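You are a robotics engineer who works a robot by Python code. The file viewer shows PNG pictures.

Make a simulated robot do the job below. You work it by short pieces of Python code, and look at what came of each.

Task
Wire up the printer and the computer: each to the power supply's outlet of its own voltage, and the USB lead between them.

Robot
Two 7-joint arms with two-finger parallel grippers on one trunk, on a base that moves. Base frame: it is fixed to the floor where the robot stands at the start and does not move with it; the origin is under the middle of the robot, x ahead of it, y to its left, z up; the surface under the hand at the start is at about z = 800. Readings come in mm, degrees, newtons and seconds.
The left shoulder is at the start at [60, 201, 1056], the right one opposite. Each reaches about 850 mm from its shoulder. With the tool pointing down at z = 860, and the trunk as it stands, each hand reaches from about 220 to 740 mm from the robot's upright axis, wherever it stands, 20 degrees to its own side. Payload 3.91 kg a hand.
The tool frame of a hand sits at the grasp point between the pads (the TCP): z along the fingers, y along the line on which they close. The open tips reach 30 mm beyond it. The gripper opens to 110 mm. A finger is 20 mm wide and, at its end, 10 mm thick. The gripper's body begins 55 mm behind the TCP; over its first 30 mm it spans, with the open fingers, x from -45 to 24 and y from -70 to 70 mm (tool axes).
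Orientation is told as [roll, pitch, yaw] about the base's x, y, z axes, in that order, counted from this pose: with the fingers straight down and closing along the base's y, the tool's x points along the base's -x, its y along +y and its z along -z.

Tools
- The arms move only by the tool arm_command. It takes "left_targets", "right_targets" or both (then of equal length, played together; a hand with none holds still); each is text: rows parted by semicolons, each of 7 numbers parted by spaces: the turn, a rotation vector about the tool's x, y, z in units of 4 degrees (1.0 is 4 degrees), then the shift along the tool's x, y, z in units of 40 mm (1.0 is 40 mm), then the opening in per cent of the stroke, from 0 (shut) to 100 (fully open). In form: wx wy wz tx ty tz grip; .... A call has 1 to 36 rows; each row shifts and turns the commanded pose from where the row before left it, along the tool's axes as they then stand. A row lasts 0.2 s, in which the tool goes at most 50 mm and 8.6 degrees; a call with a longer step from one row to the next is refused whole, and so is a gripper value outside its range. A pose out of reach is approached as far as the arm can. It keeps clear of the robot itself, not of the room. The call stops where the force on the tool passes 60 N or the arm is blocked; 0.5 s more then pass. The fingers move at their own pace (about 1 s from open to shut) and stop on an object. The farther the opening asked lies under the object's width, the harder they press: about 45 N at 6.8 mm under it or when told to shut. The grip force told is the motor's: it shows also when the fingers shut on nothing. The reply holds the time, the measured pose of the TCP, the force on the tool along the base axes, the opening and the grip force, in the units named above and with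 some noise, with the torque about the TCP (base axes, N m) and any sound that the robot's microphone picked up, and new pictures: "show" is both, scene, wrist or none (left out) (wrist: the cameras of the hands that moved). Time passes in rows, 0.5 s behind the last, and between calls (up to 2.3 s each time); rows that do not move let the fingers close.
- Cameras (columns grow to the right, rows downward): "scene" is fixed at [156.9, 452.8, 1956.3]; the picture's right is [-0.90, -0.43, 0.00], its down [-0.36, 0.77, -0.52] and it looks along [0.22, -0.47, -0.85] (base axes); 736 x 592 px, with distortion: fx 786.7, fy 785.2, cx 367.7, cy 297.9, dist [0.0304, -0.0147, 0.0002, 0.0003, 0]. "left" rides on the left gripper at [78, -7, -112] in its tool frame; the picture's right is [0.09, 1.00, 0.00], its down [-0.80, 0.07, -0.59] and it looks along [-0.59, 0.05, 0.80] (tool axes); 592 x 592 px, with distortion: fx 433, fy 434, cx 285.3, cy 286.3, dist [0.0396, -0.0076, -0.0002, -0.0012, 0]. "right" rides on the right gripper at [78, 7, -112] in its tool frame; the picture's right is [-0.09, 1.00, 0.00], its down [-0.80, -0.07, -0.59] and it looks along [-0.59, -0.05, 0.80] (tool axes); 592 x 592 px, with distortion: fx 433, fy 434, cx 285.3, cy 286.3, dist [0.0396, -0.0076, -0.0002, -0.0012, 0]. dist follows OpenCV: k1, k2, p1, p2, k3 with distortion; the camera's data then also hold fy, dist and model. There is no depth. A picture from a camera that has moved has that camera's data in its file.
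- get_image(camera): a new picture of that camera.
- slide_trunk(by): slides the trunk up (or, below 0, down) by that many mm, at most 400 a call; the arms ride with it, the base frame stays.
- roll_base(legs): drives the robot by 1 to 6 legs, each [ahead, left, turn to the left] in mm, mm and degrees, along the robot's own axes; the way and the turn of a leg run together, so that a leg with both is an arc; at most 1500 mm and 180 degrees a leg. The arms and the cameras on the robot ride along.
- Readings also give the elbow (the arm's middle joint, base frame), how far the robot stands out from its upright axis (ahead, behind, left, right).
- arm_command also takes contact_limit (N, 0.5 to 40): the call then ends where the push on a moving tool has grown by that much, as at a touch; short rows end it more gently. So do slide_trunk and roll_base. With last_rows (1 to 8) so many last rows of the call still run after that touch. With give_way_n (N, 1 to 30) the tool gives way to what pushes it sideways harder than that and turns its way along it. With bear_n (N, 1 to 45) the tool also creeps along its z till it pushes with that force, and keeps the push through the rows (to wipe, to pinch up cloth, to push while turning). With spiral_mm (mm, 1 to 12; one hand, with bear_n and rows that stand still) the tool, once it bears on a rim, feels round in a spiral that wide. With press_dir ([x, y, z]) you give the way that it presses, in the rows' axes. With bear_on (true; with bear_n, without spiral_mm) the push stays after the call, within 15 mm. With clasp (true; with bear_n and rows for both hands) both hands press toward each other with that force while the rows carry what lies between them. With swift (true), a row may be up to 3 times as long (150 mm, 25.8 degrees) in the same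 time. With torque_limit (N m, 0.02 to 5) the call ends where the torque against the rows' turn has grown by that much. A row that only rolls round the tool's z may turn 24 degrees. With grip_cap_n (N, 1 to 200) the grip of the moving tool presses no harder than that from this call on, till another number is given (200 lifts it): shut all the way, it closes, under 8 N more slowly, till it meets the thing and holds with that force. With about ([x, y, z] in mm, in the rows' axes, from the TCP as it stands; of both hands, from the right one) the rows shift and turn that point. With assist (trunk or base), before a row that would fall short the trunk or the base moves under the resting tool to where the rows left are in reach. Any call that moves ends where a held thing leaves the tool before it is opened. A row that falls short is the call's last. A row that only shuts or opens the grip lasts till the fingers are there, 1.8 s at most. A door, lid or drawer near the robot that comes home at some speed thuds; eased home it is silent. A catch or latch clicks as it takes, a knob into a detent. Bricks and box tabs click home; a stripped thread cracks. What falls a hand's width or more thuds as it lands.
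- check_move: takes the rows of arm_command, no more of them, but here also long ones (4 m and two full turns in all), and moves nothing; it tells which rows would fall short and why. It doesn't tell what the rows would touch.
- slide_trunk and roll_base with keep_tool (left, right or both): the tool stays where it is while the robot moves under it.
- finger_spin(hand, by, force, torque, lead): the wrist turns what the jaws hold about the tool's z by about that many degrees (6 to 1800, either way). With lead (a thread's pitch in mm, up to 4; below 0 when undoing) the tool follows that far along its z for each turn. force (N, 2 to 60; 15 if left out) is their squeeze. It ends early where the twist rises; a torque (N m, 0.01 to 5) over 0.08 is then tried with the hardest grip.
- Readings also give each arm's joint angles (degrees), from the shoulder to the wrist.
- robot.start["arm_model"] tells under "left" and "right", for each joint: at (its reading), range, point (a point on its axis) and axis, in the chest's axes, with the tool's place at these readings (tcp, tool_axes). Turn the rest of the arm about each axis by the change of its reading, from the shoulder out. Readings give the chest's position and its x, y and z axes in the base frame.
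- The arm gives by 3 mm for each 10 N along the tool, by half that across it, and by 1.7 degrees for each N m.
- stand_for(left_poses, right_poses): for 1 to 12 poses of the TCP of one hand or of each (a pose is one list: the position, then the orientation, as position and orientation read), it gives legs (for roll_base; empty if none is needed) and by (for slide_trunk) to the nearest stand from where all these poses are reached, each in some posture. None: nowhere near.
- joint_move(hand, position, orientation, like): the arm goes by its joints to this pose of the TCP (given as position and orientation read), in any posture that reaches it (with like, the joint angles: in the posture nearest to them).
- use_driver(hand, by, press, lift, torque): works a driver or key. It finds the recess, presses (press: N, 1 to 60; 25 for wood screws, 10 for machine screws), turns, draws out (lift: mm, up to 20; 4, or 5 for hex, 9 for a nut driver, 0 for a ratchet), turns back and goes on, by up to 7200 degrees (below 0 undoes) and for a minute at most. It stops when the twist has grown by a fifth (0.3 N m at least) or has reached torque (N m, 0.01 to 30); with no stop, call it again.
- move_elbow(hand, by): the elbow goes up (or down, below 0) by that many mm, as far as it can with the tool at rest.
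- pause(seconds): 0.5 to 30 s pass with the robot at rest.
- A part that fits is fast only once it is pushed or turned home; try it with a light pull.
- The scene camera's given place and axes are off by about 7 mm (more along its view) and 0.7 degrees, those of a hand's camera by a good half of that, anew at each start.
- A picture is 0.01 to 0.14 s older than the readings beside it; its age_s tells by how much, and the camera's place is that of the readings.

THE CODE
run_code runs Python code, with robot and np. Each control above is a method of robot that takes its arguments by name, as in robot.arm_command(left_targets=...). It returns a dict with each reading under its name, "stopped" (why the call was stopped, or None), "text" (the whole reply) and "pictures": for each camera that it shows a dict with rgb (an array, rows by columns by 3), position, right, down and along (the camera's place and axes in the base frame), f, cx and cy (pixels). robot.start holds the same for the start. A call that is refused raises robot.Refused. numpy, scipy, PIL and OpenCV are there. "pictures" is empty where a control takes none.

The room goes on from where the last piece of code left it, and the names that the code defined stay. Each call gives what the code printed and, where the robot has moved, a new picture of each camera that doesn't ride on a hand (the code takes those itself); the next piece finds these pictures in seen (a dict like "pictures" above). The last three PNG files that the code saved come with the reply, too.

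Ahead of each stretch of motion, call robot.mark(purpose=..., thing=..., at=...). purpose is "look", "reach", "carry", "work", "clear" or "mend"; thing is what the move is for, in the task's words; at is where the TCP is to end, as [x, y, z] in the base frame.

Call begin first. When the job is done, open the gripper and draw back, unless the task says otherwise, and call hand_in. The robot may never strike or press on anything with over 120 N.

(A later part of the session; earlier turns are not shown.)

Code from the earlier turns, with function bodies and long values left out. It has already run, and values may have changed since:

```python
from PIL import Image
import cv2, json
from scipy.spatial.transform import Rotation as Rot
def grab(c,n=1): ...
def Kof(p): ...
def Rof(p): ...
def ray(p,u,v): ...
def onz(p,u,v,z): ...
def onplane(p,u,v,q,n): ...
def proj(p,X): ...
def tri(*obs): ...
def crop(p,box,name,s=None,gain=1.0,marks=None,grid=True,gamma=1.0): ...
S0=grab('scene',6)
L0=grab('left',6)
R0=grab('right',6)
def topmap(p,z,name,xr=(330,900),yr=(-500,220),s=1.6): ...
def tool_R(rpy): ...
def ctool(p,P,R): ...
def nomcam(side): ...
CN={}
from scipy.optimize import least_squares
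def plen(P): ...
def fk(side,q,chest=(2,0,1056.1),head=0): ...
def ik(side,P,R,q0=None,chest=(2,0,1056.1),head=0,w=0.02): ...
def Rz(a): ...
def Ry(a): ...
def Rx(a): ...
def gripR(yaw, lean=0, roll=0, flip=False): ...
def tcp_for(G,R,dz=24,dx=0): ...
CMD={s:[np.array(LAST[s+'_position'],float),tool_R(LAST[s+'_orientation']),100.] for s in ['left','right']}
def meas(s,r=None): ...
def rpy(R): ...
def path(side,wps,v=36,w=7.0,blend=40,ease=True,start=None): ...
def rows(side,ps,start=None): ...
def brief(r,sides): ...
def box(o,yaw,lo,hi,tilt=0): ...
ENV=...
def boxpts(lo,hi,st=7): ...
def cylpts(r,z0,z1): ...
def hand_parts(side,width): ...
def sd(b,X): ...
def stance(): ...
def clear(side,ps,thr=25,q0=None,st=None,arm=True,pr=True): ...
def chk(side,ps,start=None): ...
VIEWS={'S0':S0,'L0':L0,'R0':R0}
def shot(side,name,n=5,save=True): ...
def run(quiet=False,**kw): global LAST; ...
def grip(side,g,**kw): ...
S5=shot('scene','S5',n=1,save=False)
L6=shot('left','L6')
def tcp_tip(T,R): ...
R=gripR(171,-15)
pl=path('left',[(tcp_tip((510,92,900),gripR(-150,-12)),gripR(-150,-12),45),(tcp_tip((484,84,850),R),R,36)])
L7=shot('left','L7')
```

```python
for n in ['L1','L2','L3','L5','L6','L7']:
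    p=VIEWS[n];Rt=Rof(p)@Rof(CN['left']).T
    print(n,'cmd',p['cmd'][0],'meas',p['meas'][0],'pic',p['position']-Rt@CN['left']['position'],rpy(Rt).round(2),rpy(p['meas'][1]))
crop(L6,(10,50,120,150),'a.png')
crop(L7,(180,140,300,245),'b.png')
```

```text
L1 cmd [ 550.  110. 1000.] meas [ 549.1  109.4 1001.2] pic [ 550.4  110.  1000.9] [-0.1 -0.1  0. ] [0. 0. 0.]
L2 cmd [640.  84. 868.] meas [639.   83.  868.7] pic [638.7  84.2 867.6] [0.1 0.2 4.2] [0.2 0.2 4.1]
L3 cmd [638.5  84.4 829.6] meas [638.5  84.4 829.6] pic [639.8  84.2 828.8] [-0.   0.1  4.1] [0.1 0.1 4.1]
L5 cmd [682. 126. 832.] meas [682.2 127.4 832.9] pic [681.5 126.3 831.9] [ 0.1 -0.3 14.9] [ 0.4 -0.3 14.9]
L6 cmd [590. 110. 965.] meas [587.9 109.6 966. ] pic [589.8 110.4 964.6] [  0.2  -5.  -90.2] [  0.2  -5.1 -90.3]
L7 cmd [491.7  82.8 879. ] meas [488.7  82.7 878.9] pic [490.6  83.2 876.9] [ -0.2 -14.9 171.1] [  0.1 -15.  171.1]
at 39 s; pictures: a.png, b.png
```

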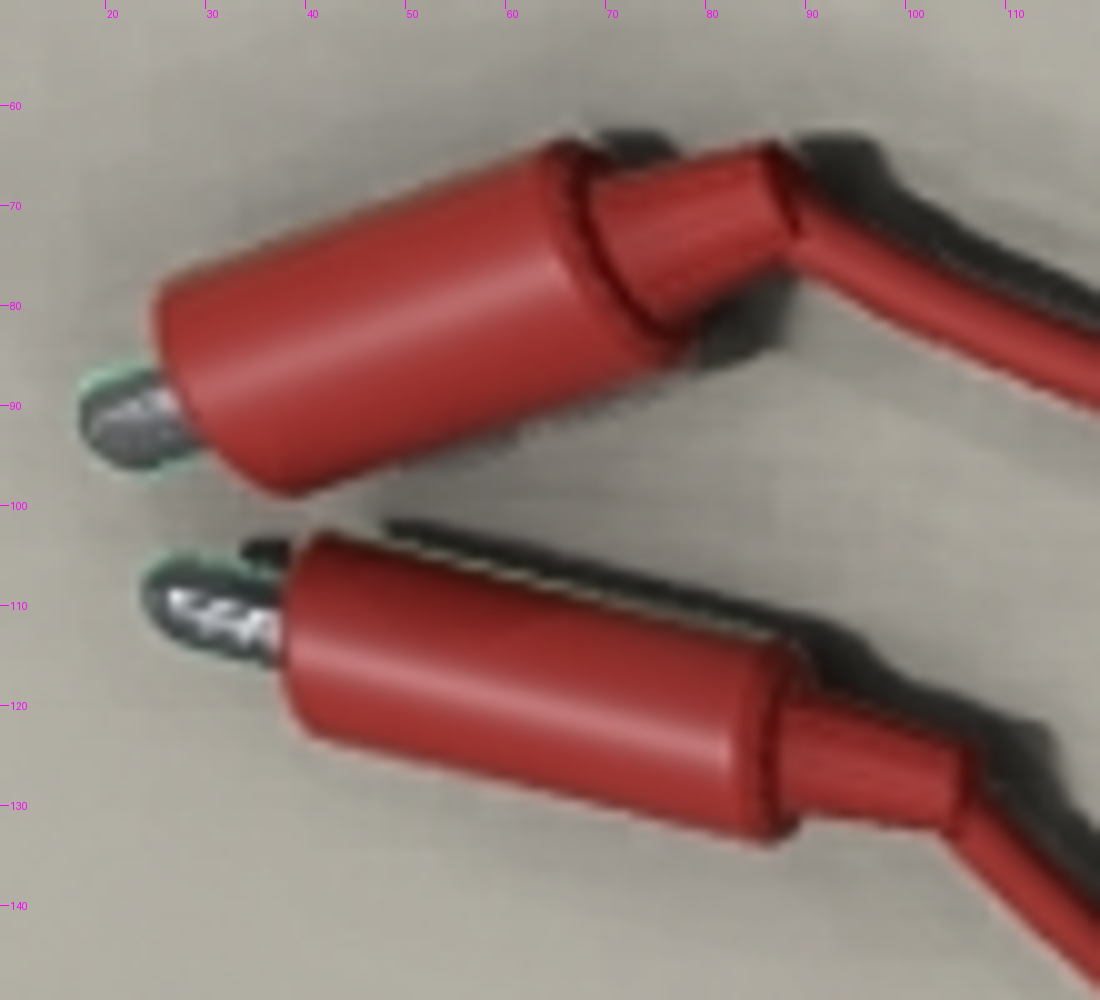

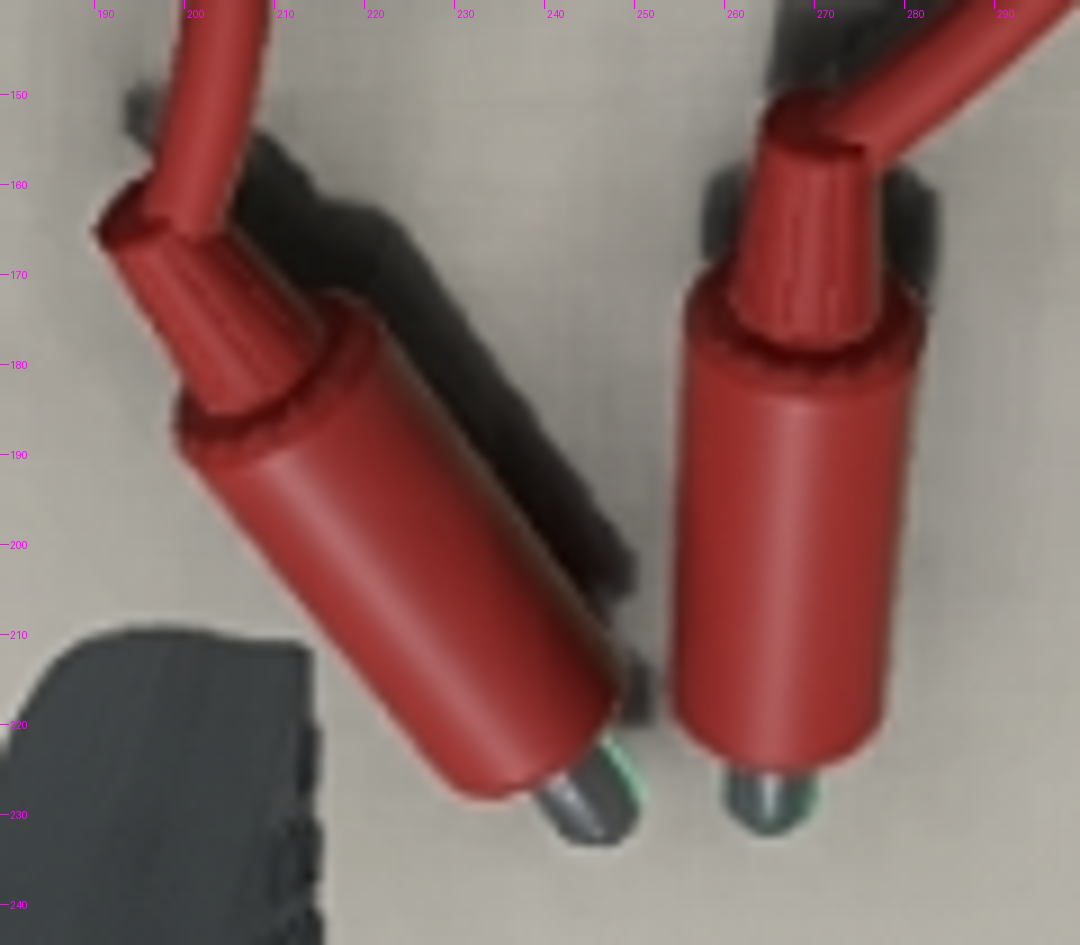

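```python
from scipy.ndimage import map_coordinates, gaussian_filter1d
def toolpose(p):
    s=p['side'];Rt=Rof(p)@Rof(CN[s]).T;Pt=p['position']-Rt@CN[s]['position']
    Ps=[Pt];Rs=[Rt]
    if 'meas' in p: Ps.append(p['meas'][0]);Rs.append(p['meas'][1])
    if 'cmd' in p and not p.get('nocmd'): Ps.append(p['cmd'][0]);Rs.append(p['cmd'][1])
    return np.mean(Ps,0),Rot.from_matrix(np.array(Rs)).mean().as_matrix()
for s,p in [('left',L0),('right',R0)]: p['meas']=meas(s,robot.start)
def setcam(p,pos,Rm):
    q=dict(p);q['position']=pos;q['right'],q['down'],q['along']=Rm.T;return q
HE={'left':np.zeros(6),'right':np.zeros(6),'scene':np.zeros(6)};DP={}
def tcam(side,he=None):
    he=HE[side] if he is None else he;Rc=Rof(CN[side])
    return setcam(CN[side],CN[side]['position']+he[:3],Rot.from_rotvec(np.radians(he[3:])).as_matrix()@Rc)
def cam(n,he=None,dp=None):
    p=VIEWS[n];s=p['side'];he=HE[s] if he is None else he
    if s=='scene': return setcam(p,p['position']+he[:3],Rot.from_rotvec(np.radians(he[3:])).as_matrix()@Rof(p))
    if 'tp' not in p: p['tp']=toolpose(p)
    P,R=p['tp'];dp=DP.get(n,np.zeros(6)) if dp is None else dp
    P=P+dp[:3];R=Rot.from_rotvec(np.radians(dp[3:])).as_matrix()@R;c=tcam(s,he)
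    return setcam(p,P+R@c['position'],R@Rof(c))
def snap(n,a,b,k=6,w=4):
    im=VIEWS[n]['rgb'].astype(float);a=np.array(a,float);b=np.array(b,float);d=(b-a)/np.linalg.norm(b-a);nn=np.array([-d[1],d[0]]);o=[]
    ts=np.arange(-w,w+.01,.1)
    for t in np.linspace(0,1,k):
        c=a+(b-a)*t;pr=np.zeros((len(ts),3))
        for l in range(-3,4):
            Q=c+l*d+ts[:,None]*nn
            pr+=np.array([map_coordinates(im[...,j],[Q[:,1],Q[:,0]],order=1,mode='nearest') for j in range(3)]).T
        g=np.linalg.norm(np.gradient(gaussian_filter1d(pr,6,axis=0),axis=0),axis=1);o.append(c+ts[g.argmax()]*nn)
    return np.array(o)
PT={};ZP={};LN={};FT=[]
def ob(name,z=None,s=0.6,**kw):
    PT.setdefault(name,{}).update({k:(v[0],v[1],v[2] if len(v)>2 else s) for k,v in kw.items()})
    if z is not None: ZP[name]=z if isinstance(z,tuple) else (z,0.7)
def obl(name,z,**kw):
    LN.setdefault(name,{'z':z,'o':{}})['o'].update({k:snap(k,v[:2],v[2:4]) for k,v in kw.items()})
XS={}
def BA(pr=True):
    vs=sorted({v for o in PT.values() for v in o}|{v for l in LN.values() for v in l['o']});hv=[v for v in vs if VIEWS[v]['side']!='scene']
    names=list(PT);lns=list(LN);x0=[HE['left'],HE['right'],HE['scene'],[0,0]]+[DP.get(v,np.zeros(6)) for v in hv]
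    for n in names:
        o=PT[n]
        if n in XS: X=XS[n]
        elif n in ZP: k=list(o)[0];X=onz(cam(k),*o[k][:2],ZP[n][0])
        else: X=tri(*[(cam(k),u,v) for k,(u,v,_) in o.items()])[0]
        x0.append(X)
    for n in lns:
        k=list(LN[n]['o'])[0];z=LN[n]['z'][0];a=onz(cam(k),*LN[n]['o'][k][0],z);b=onz(cam(k),*LN[n]['o'][k][-1],z);th=np.arctan2(*(b-a)[1::-1])
        x0.append([np.degrees(th),-np.sin(th)*a[0]+np.cos(th)*a[1],z])
    x0=np.concatenate(x0);und={}
    def nrm(k,uv): return cv2.undistortPoints(np.array(uv,float).reshape(-1,1,2),Kof(VIEWS[k]),np.array(VIEWS[k]['dist'],float)).reshape(-1,2)
    for n in names:
        for k,(u,v,s) in PT[n].items(): und[n,k]=nrm(k,(u,v))[0]
    for n in lns:
        for k,uv in LN[n]['o'].items(): und[n,k]=np.c_[nrm(k,uv),np.ones(len(uv))]
    def f(x,rep=False):
        he=dict(left=x[:6],right=x[6:12],scene=x[12:18]);i=20;C={};r=[x[:3]/3.5,x[3:6]/.35,x[6:9]/3.5,x[9:12]/.35,x[12:15]/7,x[15:18]/.6,[x[18]/3,x[19]/1]];info={}
        for v in vs:
            s=VIEWS[v]['side'];dp=None
            if s!='scene': dp=x[i:i+6];i+=6;r+=[dp[:3]/VIEWS[v].get('sp',.6),dp[3:]/VIEWS[v].get('sr',.08)]
            c=cam(v,he[s],dp);C[v]=(c['position'],np.array([c['right'],c['down'],c['along']]),c['f'])
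        for n in names:
            X=x[i:i+3];i+=3
            for k,(u,v,s) in PT[n].items():
                c=C[k][1]@(X-C[k][0]);e=(c[:2]/c[2]-und[n,k])*C[k][2];r.append(e/s);info[n,k]=e
            if n in ZP: r.append([(X[2]-ZP[n][0])/ZP[n][1]])
        for n in lns:
            th,d,z=x[i:i+3];i+=3;th=np.radians(th);D=np.array([np.cos(th),np.sin(th),0]);A=np.array([-np.sin(th)*d,np.cos(th)*d,z]);r.append([(z-LN[n]['z'][0])/LN[n]['z'][1]])
            for k in LN[n]['o']:
                l=C[k][1]@np.cross(A-C[k][0],D);e=und[n,k]@l/np.linalg.norm(l[:2])*C[k][2];r.append(e/1.0);info[n,k]=np.array([e.mean(),e.std()])
        for j,(s,X,uv) in enumerate(FT):
            e=proj(tcam(s,he[s]),np.array(X)+[-np.sign(X[0])*x[19],0,x[18]])[0]-uv;r.append(e/0.8);info['ft',s+str(j)]=e
        return info if rep else np.concatenate(r)
    sol=least_squares(f,x0,loss='soft_l1',f_scale=2,max_nfev=25);x=sol.x
    sg=np.sqrt(np.diag(np.linalg.pinv(sol.jac.T@sol.jac)))
    HE.update(left=x[:6],right=x[6:12],scene=x[12:18]);i=20
    for v in hv: DP[v]=x[i:i+6];i+=6
    for n in names: XS[n]=x[i:i+3];SG[n]=sg[i:i+3];i+=3
    for n in lns: XS[n]=x[i:i+3];SG[n]=sg[i:i+3];i+=3
    if pr:
        for j,s in enumerate(HE): print(s,np.round(HE[s],2).tolist(),'+-',np.round(sg[6*j:6*j+6],2).tolist())
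        print('tip dz,dx',x[18:20],'cost',round(sol.cost,1),'n',len(sol.fun)-len(x))
        print('big res',{k:e.round(1).tolist() for k,e in f(x,True).items() if np.abs(e).max()>1.3})
SG={}
def show(*ns):
    for n in ns or XS: print(n,XS[n],'+-',SG[n])
ob('A_rear',806,L6=(105.7,128.3),L7=(270,153));ob('B_rear',(806,2),L6=(87.5,69),L7=(197.5,162.5))
ob('A_tipc',806,L6=(28.5,109.5),L7=(265,227.5));ob('B_tipc',(806,2),L6=(23,91),L7=(245.3,228.5))
ob('A_br',806,L6=(87,123.8),L7=(269,174.5));ob('B_br',(806,2),L6=(72,74.5),L7=(210,179.5))
obl('tableL',(800,.5),L0=(296,20,284.5,370),L1=(374,30,332,365),L2=(548,20,412,372),L4=(383,20,342,305),L7=(15,25,148,250))
FT+= [('left',(10,55,30),(429,228)),('left',(-10,55,30),(414.5,271.5)),('left',(10,-55,30),(111,203)),('left',(-10,-55,30),(119.5,250)),
      ('right',(10,54.9,30),(436,189.7)),('right',(10,-54.9,30),(116,218)),('right',(-10,-54.9,30),(132.5,263))]
ims=[]
for n,c in [('L0',(380,217)),('L1',(451,161)),('L2',(555,142)),('L4',(457,122)),('L5',(534,140)),('S0',(147,550))]:
    crop(VIEWS[n],(c[0]-36,c[1]-42,c[0]+36,c[1]+42),'t.png',s=6);ims.append(np.array(Image.open('t.png')))
Image.fromarray(np.vstack([np.hstack(ims[:3]),np.hstack(ims[3:])])).save('a.png')
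import os;os.remove('t.png')
```

```text
at 39 s; pictures: a.png
```

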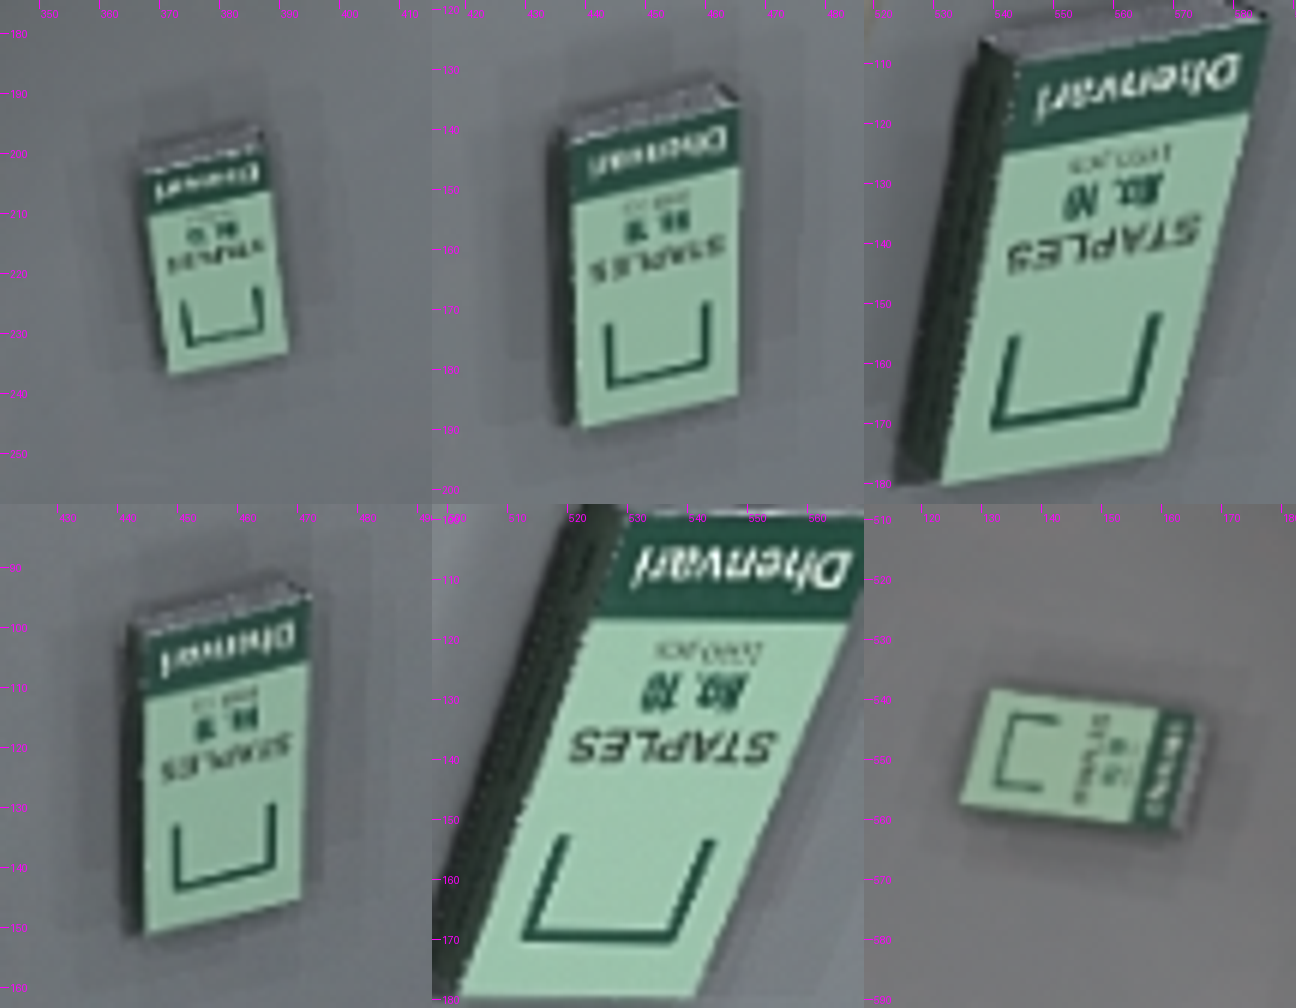

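```python
D={'L0':((380,217),(0,0),[(147,216),(272,190),(289,353),(168,376)]),'L1':((451,161),(432,0),[(574,204),(739,166),(738,394),(579,430)]),
'L2':((555,142),(864,0),[(1003,155),(1250,113),(1167,450),(941,486)]),'L4':((457,122),(0,504),[(143,698),(308,662),(301,898),(144,936)]),
'L5':((534,140),(432,504),[(594,619),(852,623),(697,997),(459,997)]),'S0':((147,550),(864,504),[(1159,708),(1131,823),(958,803),(991,687)])}
for n,(c,o,P) in D.items():
    for j,(X,Y) in enumerate(P): ob('st%d'%j,s=0.4,**{n:(c[0]-36+(X-o[0])/6-.5,c[1]-42+(Y-o[1])/6-.5)})
ob('cloth',L0=(339,151),L1=(405,65),L4=(413.5,23),S0=(222,532.5),s=1)
ob('prn_bBL',(800,.7),L0=(148,208),L1=(147,115),L4=(173,44),L6=(228.5,221),s=1.5)
ob('psu_screw',(802,1),R0=(159.5,313.5),S0=(319.5,185.5),s=0.7)
ob('btn',R0=(232.5,171.5),S0=(394.5,244.5));ob('trayFR',R0=(209.5,211),S0=(384.5,228));ob('trayFL',R0=(512,139),S6=(344,341),L0=(3,116))
ob('usbC_tip',(804,1),R0=(68.5,102),S0=(444,223.5),s=1);ob('psuTLF',R0=(211,358.5),S0=(292.5,186),s=1)
ob('Y1_rear',(806,1),L6=(456.5,302.5),S5=(186,302.5),s=1)
obl('tableL',(800,.5),S0=(75,397,335,499))
obl('tableF',(800,.5),R0=(10,61,100,44),S0=(475,206,400,384),L7=(205,329.5,305,323))
BA();show()
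print('body width',np.linalg.norm(onz(cam('L7'),255.2,190,806)-onz(cam('L7'),280.6,191.5,806)))
for v in DP: print(v,DP[v][:3],DP[v][3:].round(2).tolist())
```

```text
left [2.49, 4.76, 2.05, -0.0, -0.35, 0.05] +- [0.42, 0.46, 1.21, 0.12, 0.14, 0.12]
right [-2.73, 1.78, 1.31, -0.42, -0.26, 0.01] +- [0.62, 0.93, 1.24, 0.29, 0.22, 0.17]
scene [3.86, 7.04, 1.12, 0.05, -0.42, -0.0] +- [4.65, 4.76, 4.19, 0.2, 0.2, 0.16]
tip dz,dx [-4.6  0.6] cost 34.1 n 135
big res {('prn_bBL', 'L0'): [0.2, 1.4], ('prn_bBL', 'L1'): [0.6, -3.4], ('prn_bBL', 'L6'): [2.1, -0.0]}
A_rear [486.9  85.7 806.1] +- [0.7 0.5 0.6]
B_rear [483.1 117.8 805.1] +- [0.7 0.5 0.7]
A_tipc [444.3  92.5 806.3] +- [0.8 0.5 0.6]
B_tipc [444.4 102.6 806.3] +- [0.9 0.5 0.8]
A_br [476.2  87.2 806.2] +- [0.7 0.5 0.6]
B_br [474.1 114.2 805.4] +- [0.7 0.5 0.7]
st0 [633.4 300.2 613.8] +- [0.9 1.2 1.5]
st1 [623.7 329.9 613.5] +- [1.  1.2 1.5]
st2 [669.  345.2 613.3] +- [1.  1.4 1.6]
st3 [678.8 315.1 614.2] +- [1.  1.3 1.6]
cloth [549.1 241.5 604.4] +- [1.2 1.3 3.8]
prn_bBL [561.2  21.8 800.2] +- [0.8 0.8 0.7]
psu_screw [ 660.8 -366.8  802. ] +- [2.  2.3 1. ]
btn [ 446.2 -230.4  910. ] +- [1.3 1.3 3. ]
trayFR [ 475.  -252.9  912. ] +- [1.6 1.5 3.1]
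trayFL [441.4 -32.4 911.7] +- [0.7 0.9 1.7]
usbC_tip [ 411.9 -380.7  804. ] +- [1.4 2.2 1. ]
psuTLF [ 674.8 -295.2  872.5] +- [3.6 2.6 4. ]
Y1_rear [749.1 -38.1 806.2] +- [1.4 1.5 1. ]
tableL [  3.5 136.5 800. ] +- [0.1 1.4 0.5]
tableF [  93.5 -350.4  799.7] +- [0.2 1.1 0.5]
body width 11.674613051984641
L0 [ 0.2 -0.1  0.6] [0.03, -0.08, 0.02]
L1 [-0.   0.1  0. ] [0.01, -0.04, -0.04]
L2 [-0.5 -0.1 -0.1] [-0.01, 0.06, -0.0]
L4 [-0.1 -0.1 -0.1] [-0.04, 0.02, 0.02]
L5 [-0.1 -0.  -0. ] [-0.0, 0.0, 0.0]
L6 [ 0.3  0.6 -0.2] [0.04, -0.0, -0.0]
L7 [-0.2 -0.5 -0.1] [-0.02, 0.02, -0.01]
R0 [ 0.2  0.3 -0. ] [0.02, -0.01, -0.01]
at 39 s; pictures: none, as the robot has not moved
```

```python
cR=cam('R0');cS=cam('S0')
print('printer top',[onz(cR,u,v,911.5) for u,v in [(140,162),(578,47),(218,333)]],[onz(cam('S5'),u,v,911.5) for u,v in [(418,218),(257,342),(368,371)]])
print('printer bot',[onz(cR,u,v,800) for u,v in [(168,118),(510,27)]],onz(cam('L7'),436,290,800),onz(cam('L0'),90,10,800))
print('comp',[onz(cS,u,v,872) for u,v in [(197.5,226.5),(258,245),(288,195),(228.5,177)]],'psu',[onz(cS,u,v,872) for u,v in [(239.5,170),(293,187),(325.5,130),(274,114)]])
print('support',onz(cam('S2'),330,216,911.5),onz(cam('S2'),283,326,911.5),[[onz(cam('S2'),u,v,z) for u,v in [(311,167),(260.5,281)]] for z in (1000,1010)])
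print('baseboard',onz(cS,443,376,0),onz(cS,512,400,0),'tableR',onz(cS,478,197,800),onz(cS,246,127,800))
def unit(v): v=np.array(v,float);return v/np.linalg.norm(v)
ax=XS['A_tipc']-XS['A_br'];ax[2]=0;ax=unit(ax);yaw=np.degrees(np.arctan2(ax[1],ax[0]));print('yaw',yaw,'front',(onz(cam('L6'),39.5,113,806)-XS['A_br'])@ax)
R=gripR(yaw,-15);b=XS['A_br'].copy();b[2]=800+0.8+10*np.sin(np.radians(15))
off=cam('L7')['position']-(CMD['left'][0]+CMD['left'][1]@tcam('left')['position']);print('true-cmd',off)
off=np.array([-1.0,0,-0.5])
T1=b-1.5*ax;T2=b+11*ax
pl=path('left',[(tcp_tip(T1+[0,0,22],R)-off,R,15.5),(tcp_tip(T1+[0,0,0.7],R)-off,R,15.5),(tcp_tip(T2,R)-off,R,15.5)],v=6,blend=4)
clear('left',pl,arm=False)
```

```text
printer top [array([ 432.9, -294.9,  911.5]), array([388.3,  -5.1, 911.5]), array([ 601.9, -269.9,  911.5])] [array([ 432.9, -295.3,  911.5]), array([560. ,  22.9, 911.5]), array([387.4,  -4. , 911.5])]
printer bot [array([ 433.3, -297.9,  800. ]), array([389.9,   0.2, 800. ])] [380.6  -4.8 800. ] [388.7  -4.9 800. ]
comp [array([ 778.9, -147.2,  872. ]), array([ 665.6, -157.1,  872. ]), array([ 670.9, -273.8,  872. ]), array([ 786.9, -265.1,  872. ])] psu [array([ 777.3, -287.6,  872. ]), array([ 671.5, -293.6,  872. ]), array([ 680.9, -439.8,  872. ]), array([ 787.7, -435.2,  872. ])]
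support [ 567.6 -237.2  911.5] [537.7 -18.1 911.5] [[array([ 604.6, -253. , 1000. ]), array([ 571.2,  -30. , 1000. ])], [array([ 599.9, -245.5, 1010. ]), array([ 567. ,  -24.8, 1010. ])]]
baseboard [ 391.8 -481.8    0. ] [ 196.3 -494.3    0. ] tableR [ 379.8 -468.2  800. ] [ 862.7 -439.8  800. ]
yaw 170.61139386167937 front 26.42185697648277
true-cmd [-1.5 -0.2 -0.8]
11 rows; clear: {('body', 'printer'): (9.1, 7), ('fing', 'table'): (1.3, 10)} 
  q_end [   4.   59.   32.   80.  -44.   76. -145.] ikerr 0
at 39 s; pictures: none, as the robot has not moved
```

```python
ENV.update(table=box((360,-150,800),3.5,(0,-320,-30),(490,310,0)),printer=box((433.3,-297.5,800),8.6,(0,0,0),(172,297,112)),
 support=box((567.6,-237.2,912),8.6,(0,-3,0),(8,225,120),tilt=14),comp=box((665.6,-157,800),3,(0,-118,0),(115,0,73)),psu=box((671.5,-293.6,800),3.3,(0,-147,0),(107,0,73)),
 rwall=box((391.8,-485,0),3.5,(-250,-100,0),(700,0,2500)),bwall=box((865,-150,0),3.5,(0,-400,0),(100,900,2500)),ledge=box((838,-150,800),3.5,(0,-290,0),(25,310,40)))
def hand_parts(side,width):
    h=width/2;c=CN[side];Rc=Rof(c)
    return dict(fing=np.vstack([boxpts((-10,h,5),(10,h+10,30),5),boxpts((-10,-h-10,5),(10,-h,30),5),boxpts((-11,h,-55),(11,h+17,5),5),boxpts((-11,-h-17,-55),(11,-h,5),5)]),
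      body=boxpts((-24,-54,-112),(24,54,-55)),side=boxpts((-45,-25,-112),(-24,25,-57)),wrist=cylpts(39,-190,-112),
      cam=np.vstack([boxpts((-15,-15,-32),(15,15,2))@Rc.T+c['position'],boxpts((35,-12,-145),(75,12,-125))]))
clear('left',pl,arm=False)
r=run(left=pl,contact_limit=8)
L8=shot('left','L8',save=False);crop(L8,(170,130,370,330),'a.png',gamma=0.8)
if not r['stopped']:
    r=grip('left',0)
    L9=shot('left','L9',save=False);crop(L9,(170,130,370,330),'b.png',gamma=0.8)
```

```text
11 rows; clear: {('body', 'printer'): (8.8, 7), ('fing', 'table'): (1.3, 10)} 
  q_end [   4.   59.   32.   80.  -44.   76. -145.] ikerr 0
t 42.2 stopped: None
left P [473.7, 87.3, 833.0] rpy [0.0, -15.1, 170.8] F [0.1, 0.2, 0.5] T [0.0, -0.01, 0.01] w 17.0 gf 0.1 
  q [5.8, 61.5, 29.4, 84.8, -46.2, 69.9, -143.3] elbow [354.5, 284.7, 1197.3] cmd [474.   87.8 832.9] [ -0.  -15.  170.6]
  > left joints allow a turn about the tool's z of: [40.0, -360.0]
t 42.8 stopped: None
left P [473.0, 87.3, 832.2] rpy [0.0, -15.2, 170.9] F [-0.1, -0.6, 0.5] T [0.02, -0.01, 0.04] w 10.0 gf 45.0 
  q [5.7, 61.7, 29.3, 84.7, -46.2, 70.0, -143.2] elbow [359.2, 281.6, 1199.0] cmd [474.   87.8 832.9] [ -0.  -15.  170.6]
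  > left joints allow a turn about the tool's z of: [40.0, -360.0]
at 43 s; pictures: scene, a.png, b.png
```

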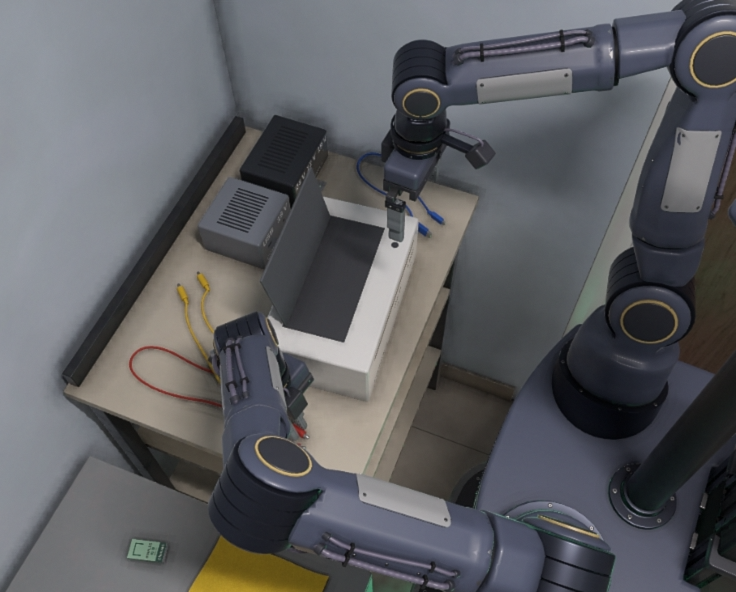

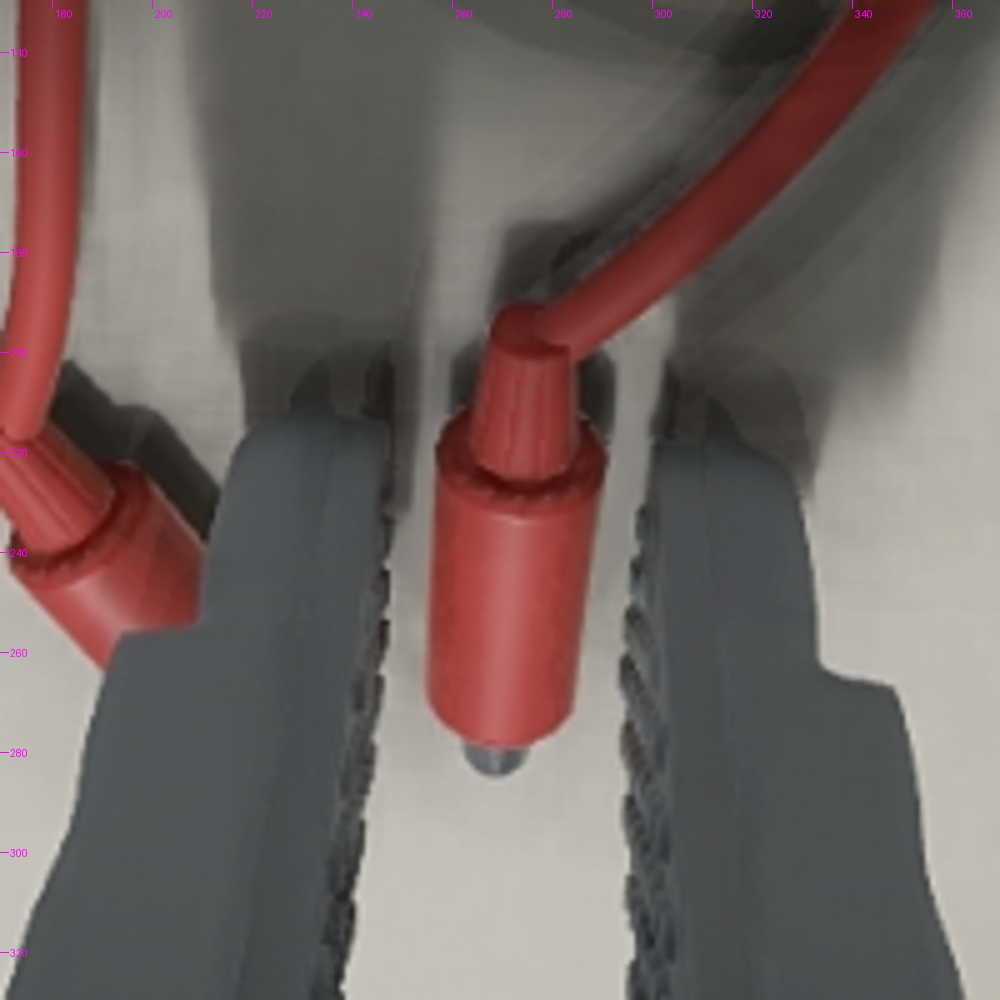

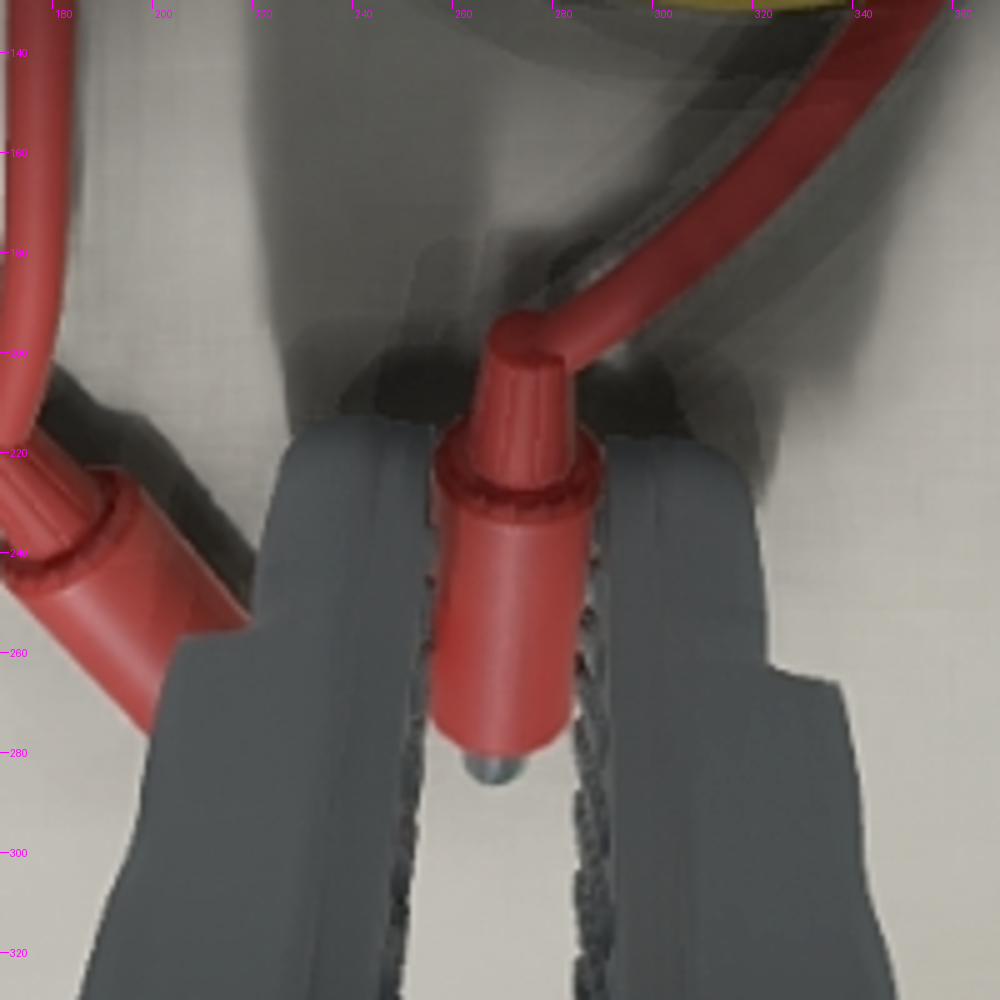

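```python
c=cam('L9');P9,R9=VIEWS['L9']['tp']
for n,uv in dict(rear=(274.5,197),br=(273,221.5),tipc=(268.3,281)).items(): print(n,onz(c,*uv,806),R9.T@(onz(c,*uv,806)-P9))
nP=np.array([np.cos(np.radians(8.6)),np.sin(np.radians(8.6)),0]);qP=np.array([433.3,-297.5,800])
for n,uv in dict(v24=(306.3,91),usbR=(206.5,117.7),usbL=(218.5,114.7)).items(): print(n,onplane(cam('R0'),*uv,qP,nP))
nC=np.array([np.cos(np.radians(3)),np.sin(np.radians(3)),0])
for n,uv in dict(c19=(283,220),uL=(267.7,246.5),uR=(271,241.5)).items(): print(n,onplane(cam('S0'),*uv,(665.6,-157,800),nC))
for n,uv in dict(p24=(194.5,338),p12=(155,343),p19=(116,347.5)).items(): print(n,onplane(cam('R0'),*uv,onz(cam('R0'),209,318,800),nC))
print(onz(cam('R0'),209,318,800),onz(cam('R0'),107,330,800))
crop(R0,(180,80,330,140),'a.png',gamma=0.9)
crop(S0,(250,190,300,265),'b.png',gain=1.6)
crop(R0,(55,95,130,170),'c.png',gamma=0.9)
```

```text
rear [485.6  86.5 806. ] [18.2 -0.2 22. ]
br [474.7  88.  806. ] [ 7.6 -0.  24.8]
tipc [441.8  93.2 806. ] [-24.5   0.1  33.5]
v24 [ 414.1 -170.6  833.2]
usbR [ 427.  -256.1  834.5]
usbL [ 425.4 -245.5  834.9]
c19 [ 670.3 -246.   832.9]
uL [ 667.  -183.9  832.5]
uR [ 667.7 -196.7  831. ]
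p24 [ 676.6 -321.2  834.3]
p12 [ 679.2 -369.6  835.1]
p19 [ 681.7 -417.9  835. ]
[ 676.  -308.1  800. ] [ 682.9 -440.9  800. ]
at 43 s; pictures: a.png, b.png, c.png
```

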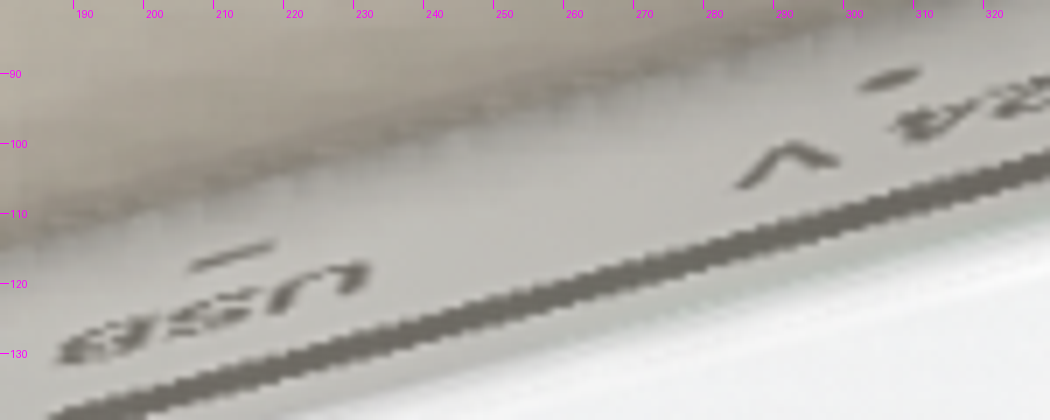

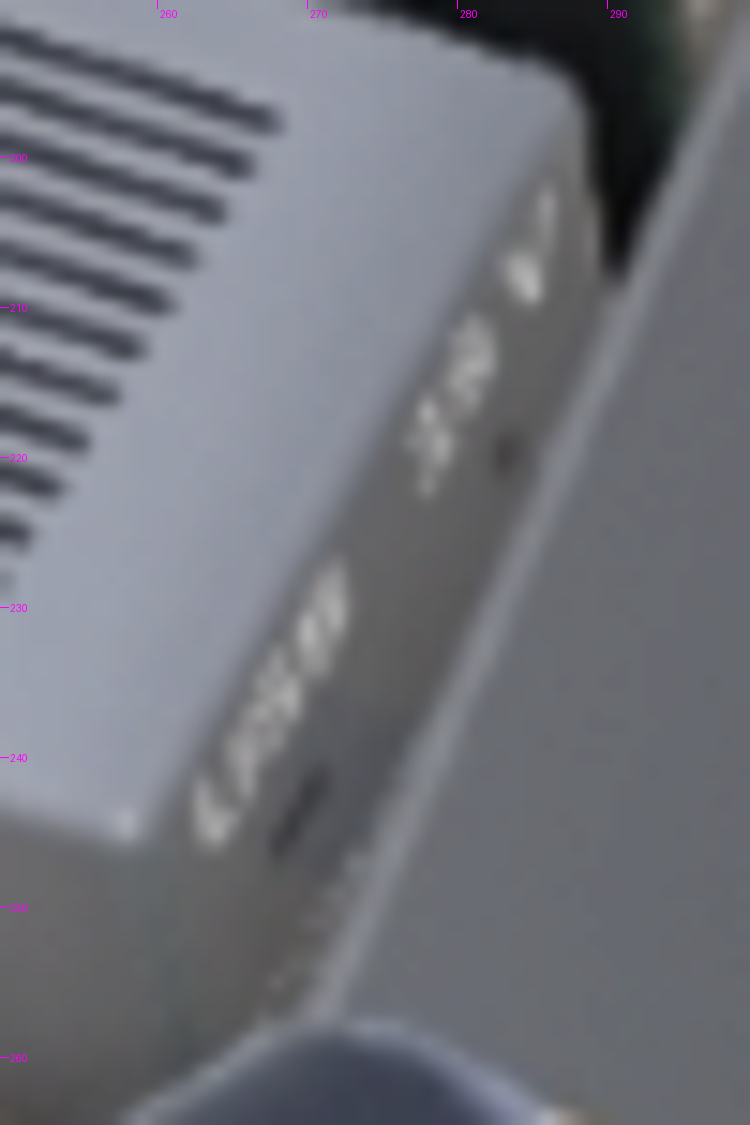

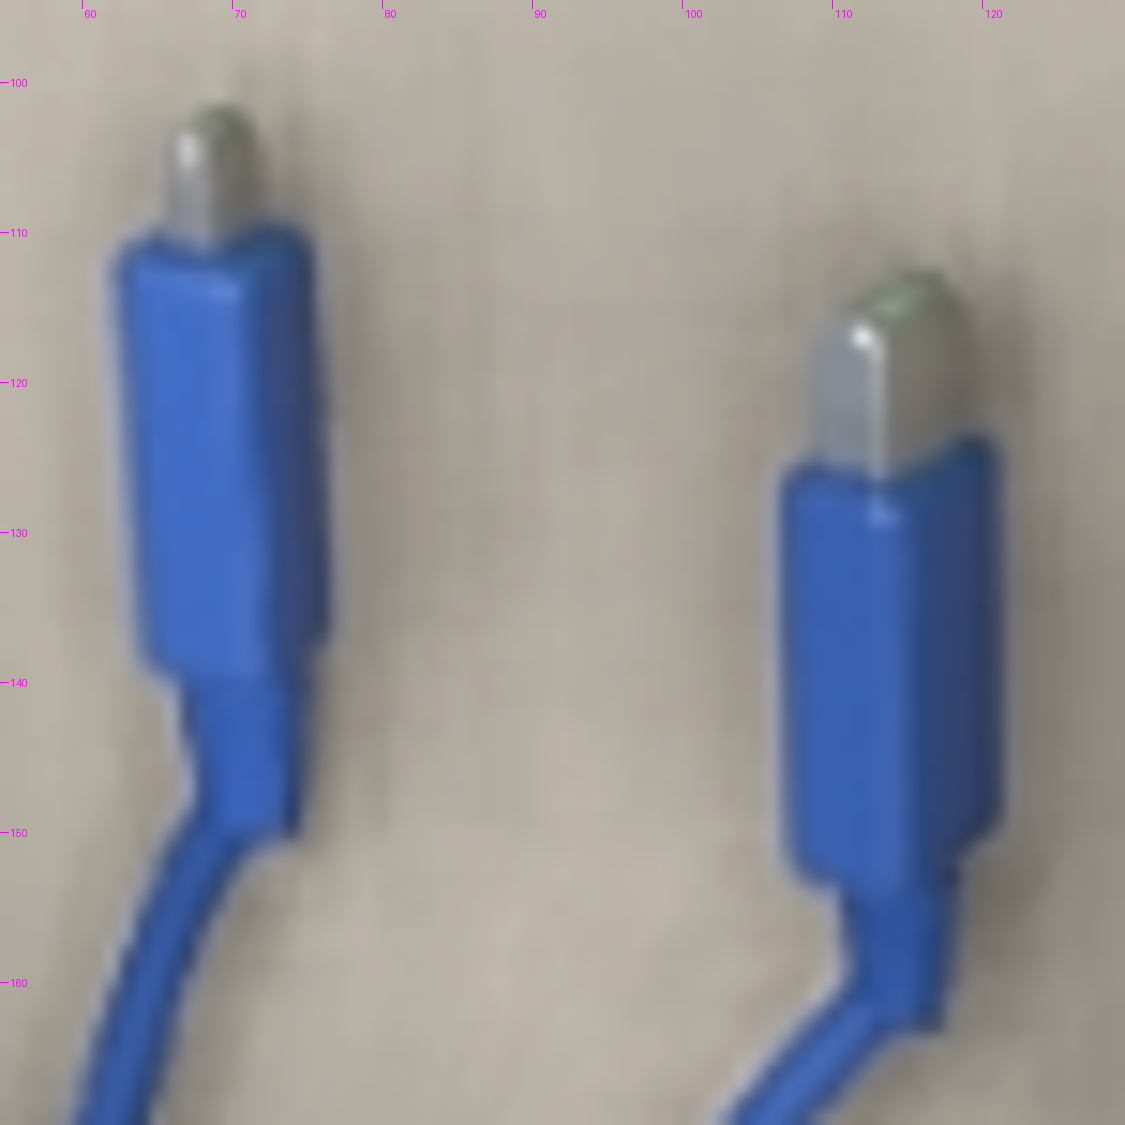

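```python
TIP={'left':np.array([-27.1,0.1,34.2])}   # very tip of the pin in tool axes
GP=np.array([-1.5,0,27.3])
def at(G,R,g=0,pt=GP): return (np.array(G,float)-R@pt,R,g)
robot.mark(purpose='carry',thing="red power lead: plug to the printer's 24 V socket",at=[385,-175,860])
pl=path('left',[at((440,96,826),gripR(176,-15)),at((375,70,836),gripR(225,-15))],v=20,w=6,blend=20)
pr_=path('right',[((440,-355,1010),gripR(-15),50)],v=22)
clear('left',pl);clear('right',pr_);chk('left',pl)
r=run(left=pl,right=pr_)
R1=shot('right','R1');S10=shot('scene','S10');L10=shot('left','L10')
```

```text
11 rows; clear: {('fing', 'table'): (6.9, 0), ('body', 'printer'): (16.7, 0)} 
  q_end [  5.  45.  24. 111. -33.  45. -92.] ikerr 0.0
11 rows; clear: {} 
  q_end [ 12.  17.  -2.  95. -21.  64.  10.] ikerr 0.0
check: every row is in reach
t 46.0 stopped: None
left P [379.2, 77.3, 863.0] rpy [-0.2, -14.9, -135.4] F [0.2, -0.6, -0.1] T [0.0, -0.03, 0.0] w 10.0 gf 45.2 
  q [5.5, 44.2, 24.1, 111.4, -33.2, 45.5, -92.0] elbow [295.9, 304.2, 1273.3] cmd [381.  76. 862.] [   0.  -15. -135.]
right P [440.6, -353.3, 1011.5] rpy [0.0, 0.2, -15.4] F [0.5, 0.0, 0.2] T [0.0, 0.0, 0.0] w 60.0 gf 0.0 
  q [11.3, 17.3, -2.2, 95.1, -20.9, 64.5, 10.6] elbow [158.5, -328.4, 1353.2] cmd [ 440. -355. 1010.] [  0.   0. -15.]
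  > left joints allow a turn about the tool's z of: [100.0, -350.0]
  > right joints allow a turn about the tool's z of: [170.0, -190.0]
at 46 s; pictures: scene, R1.png, S10.png, L10.png
```

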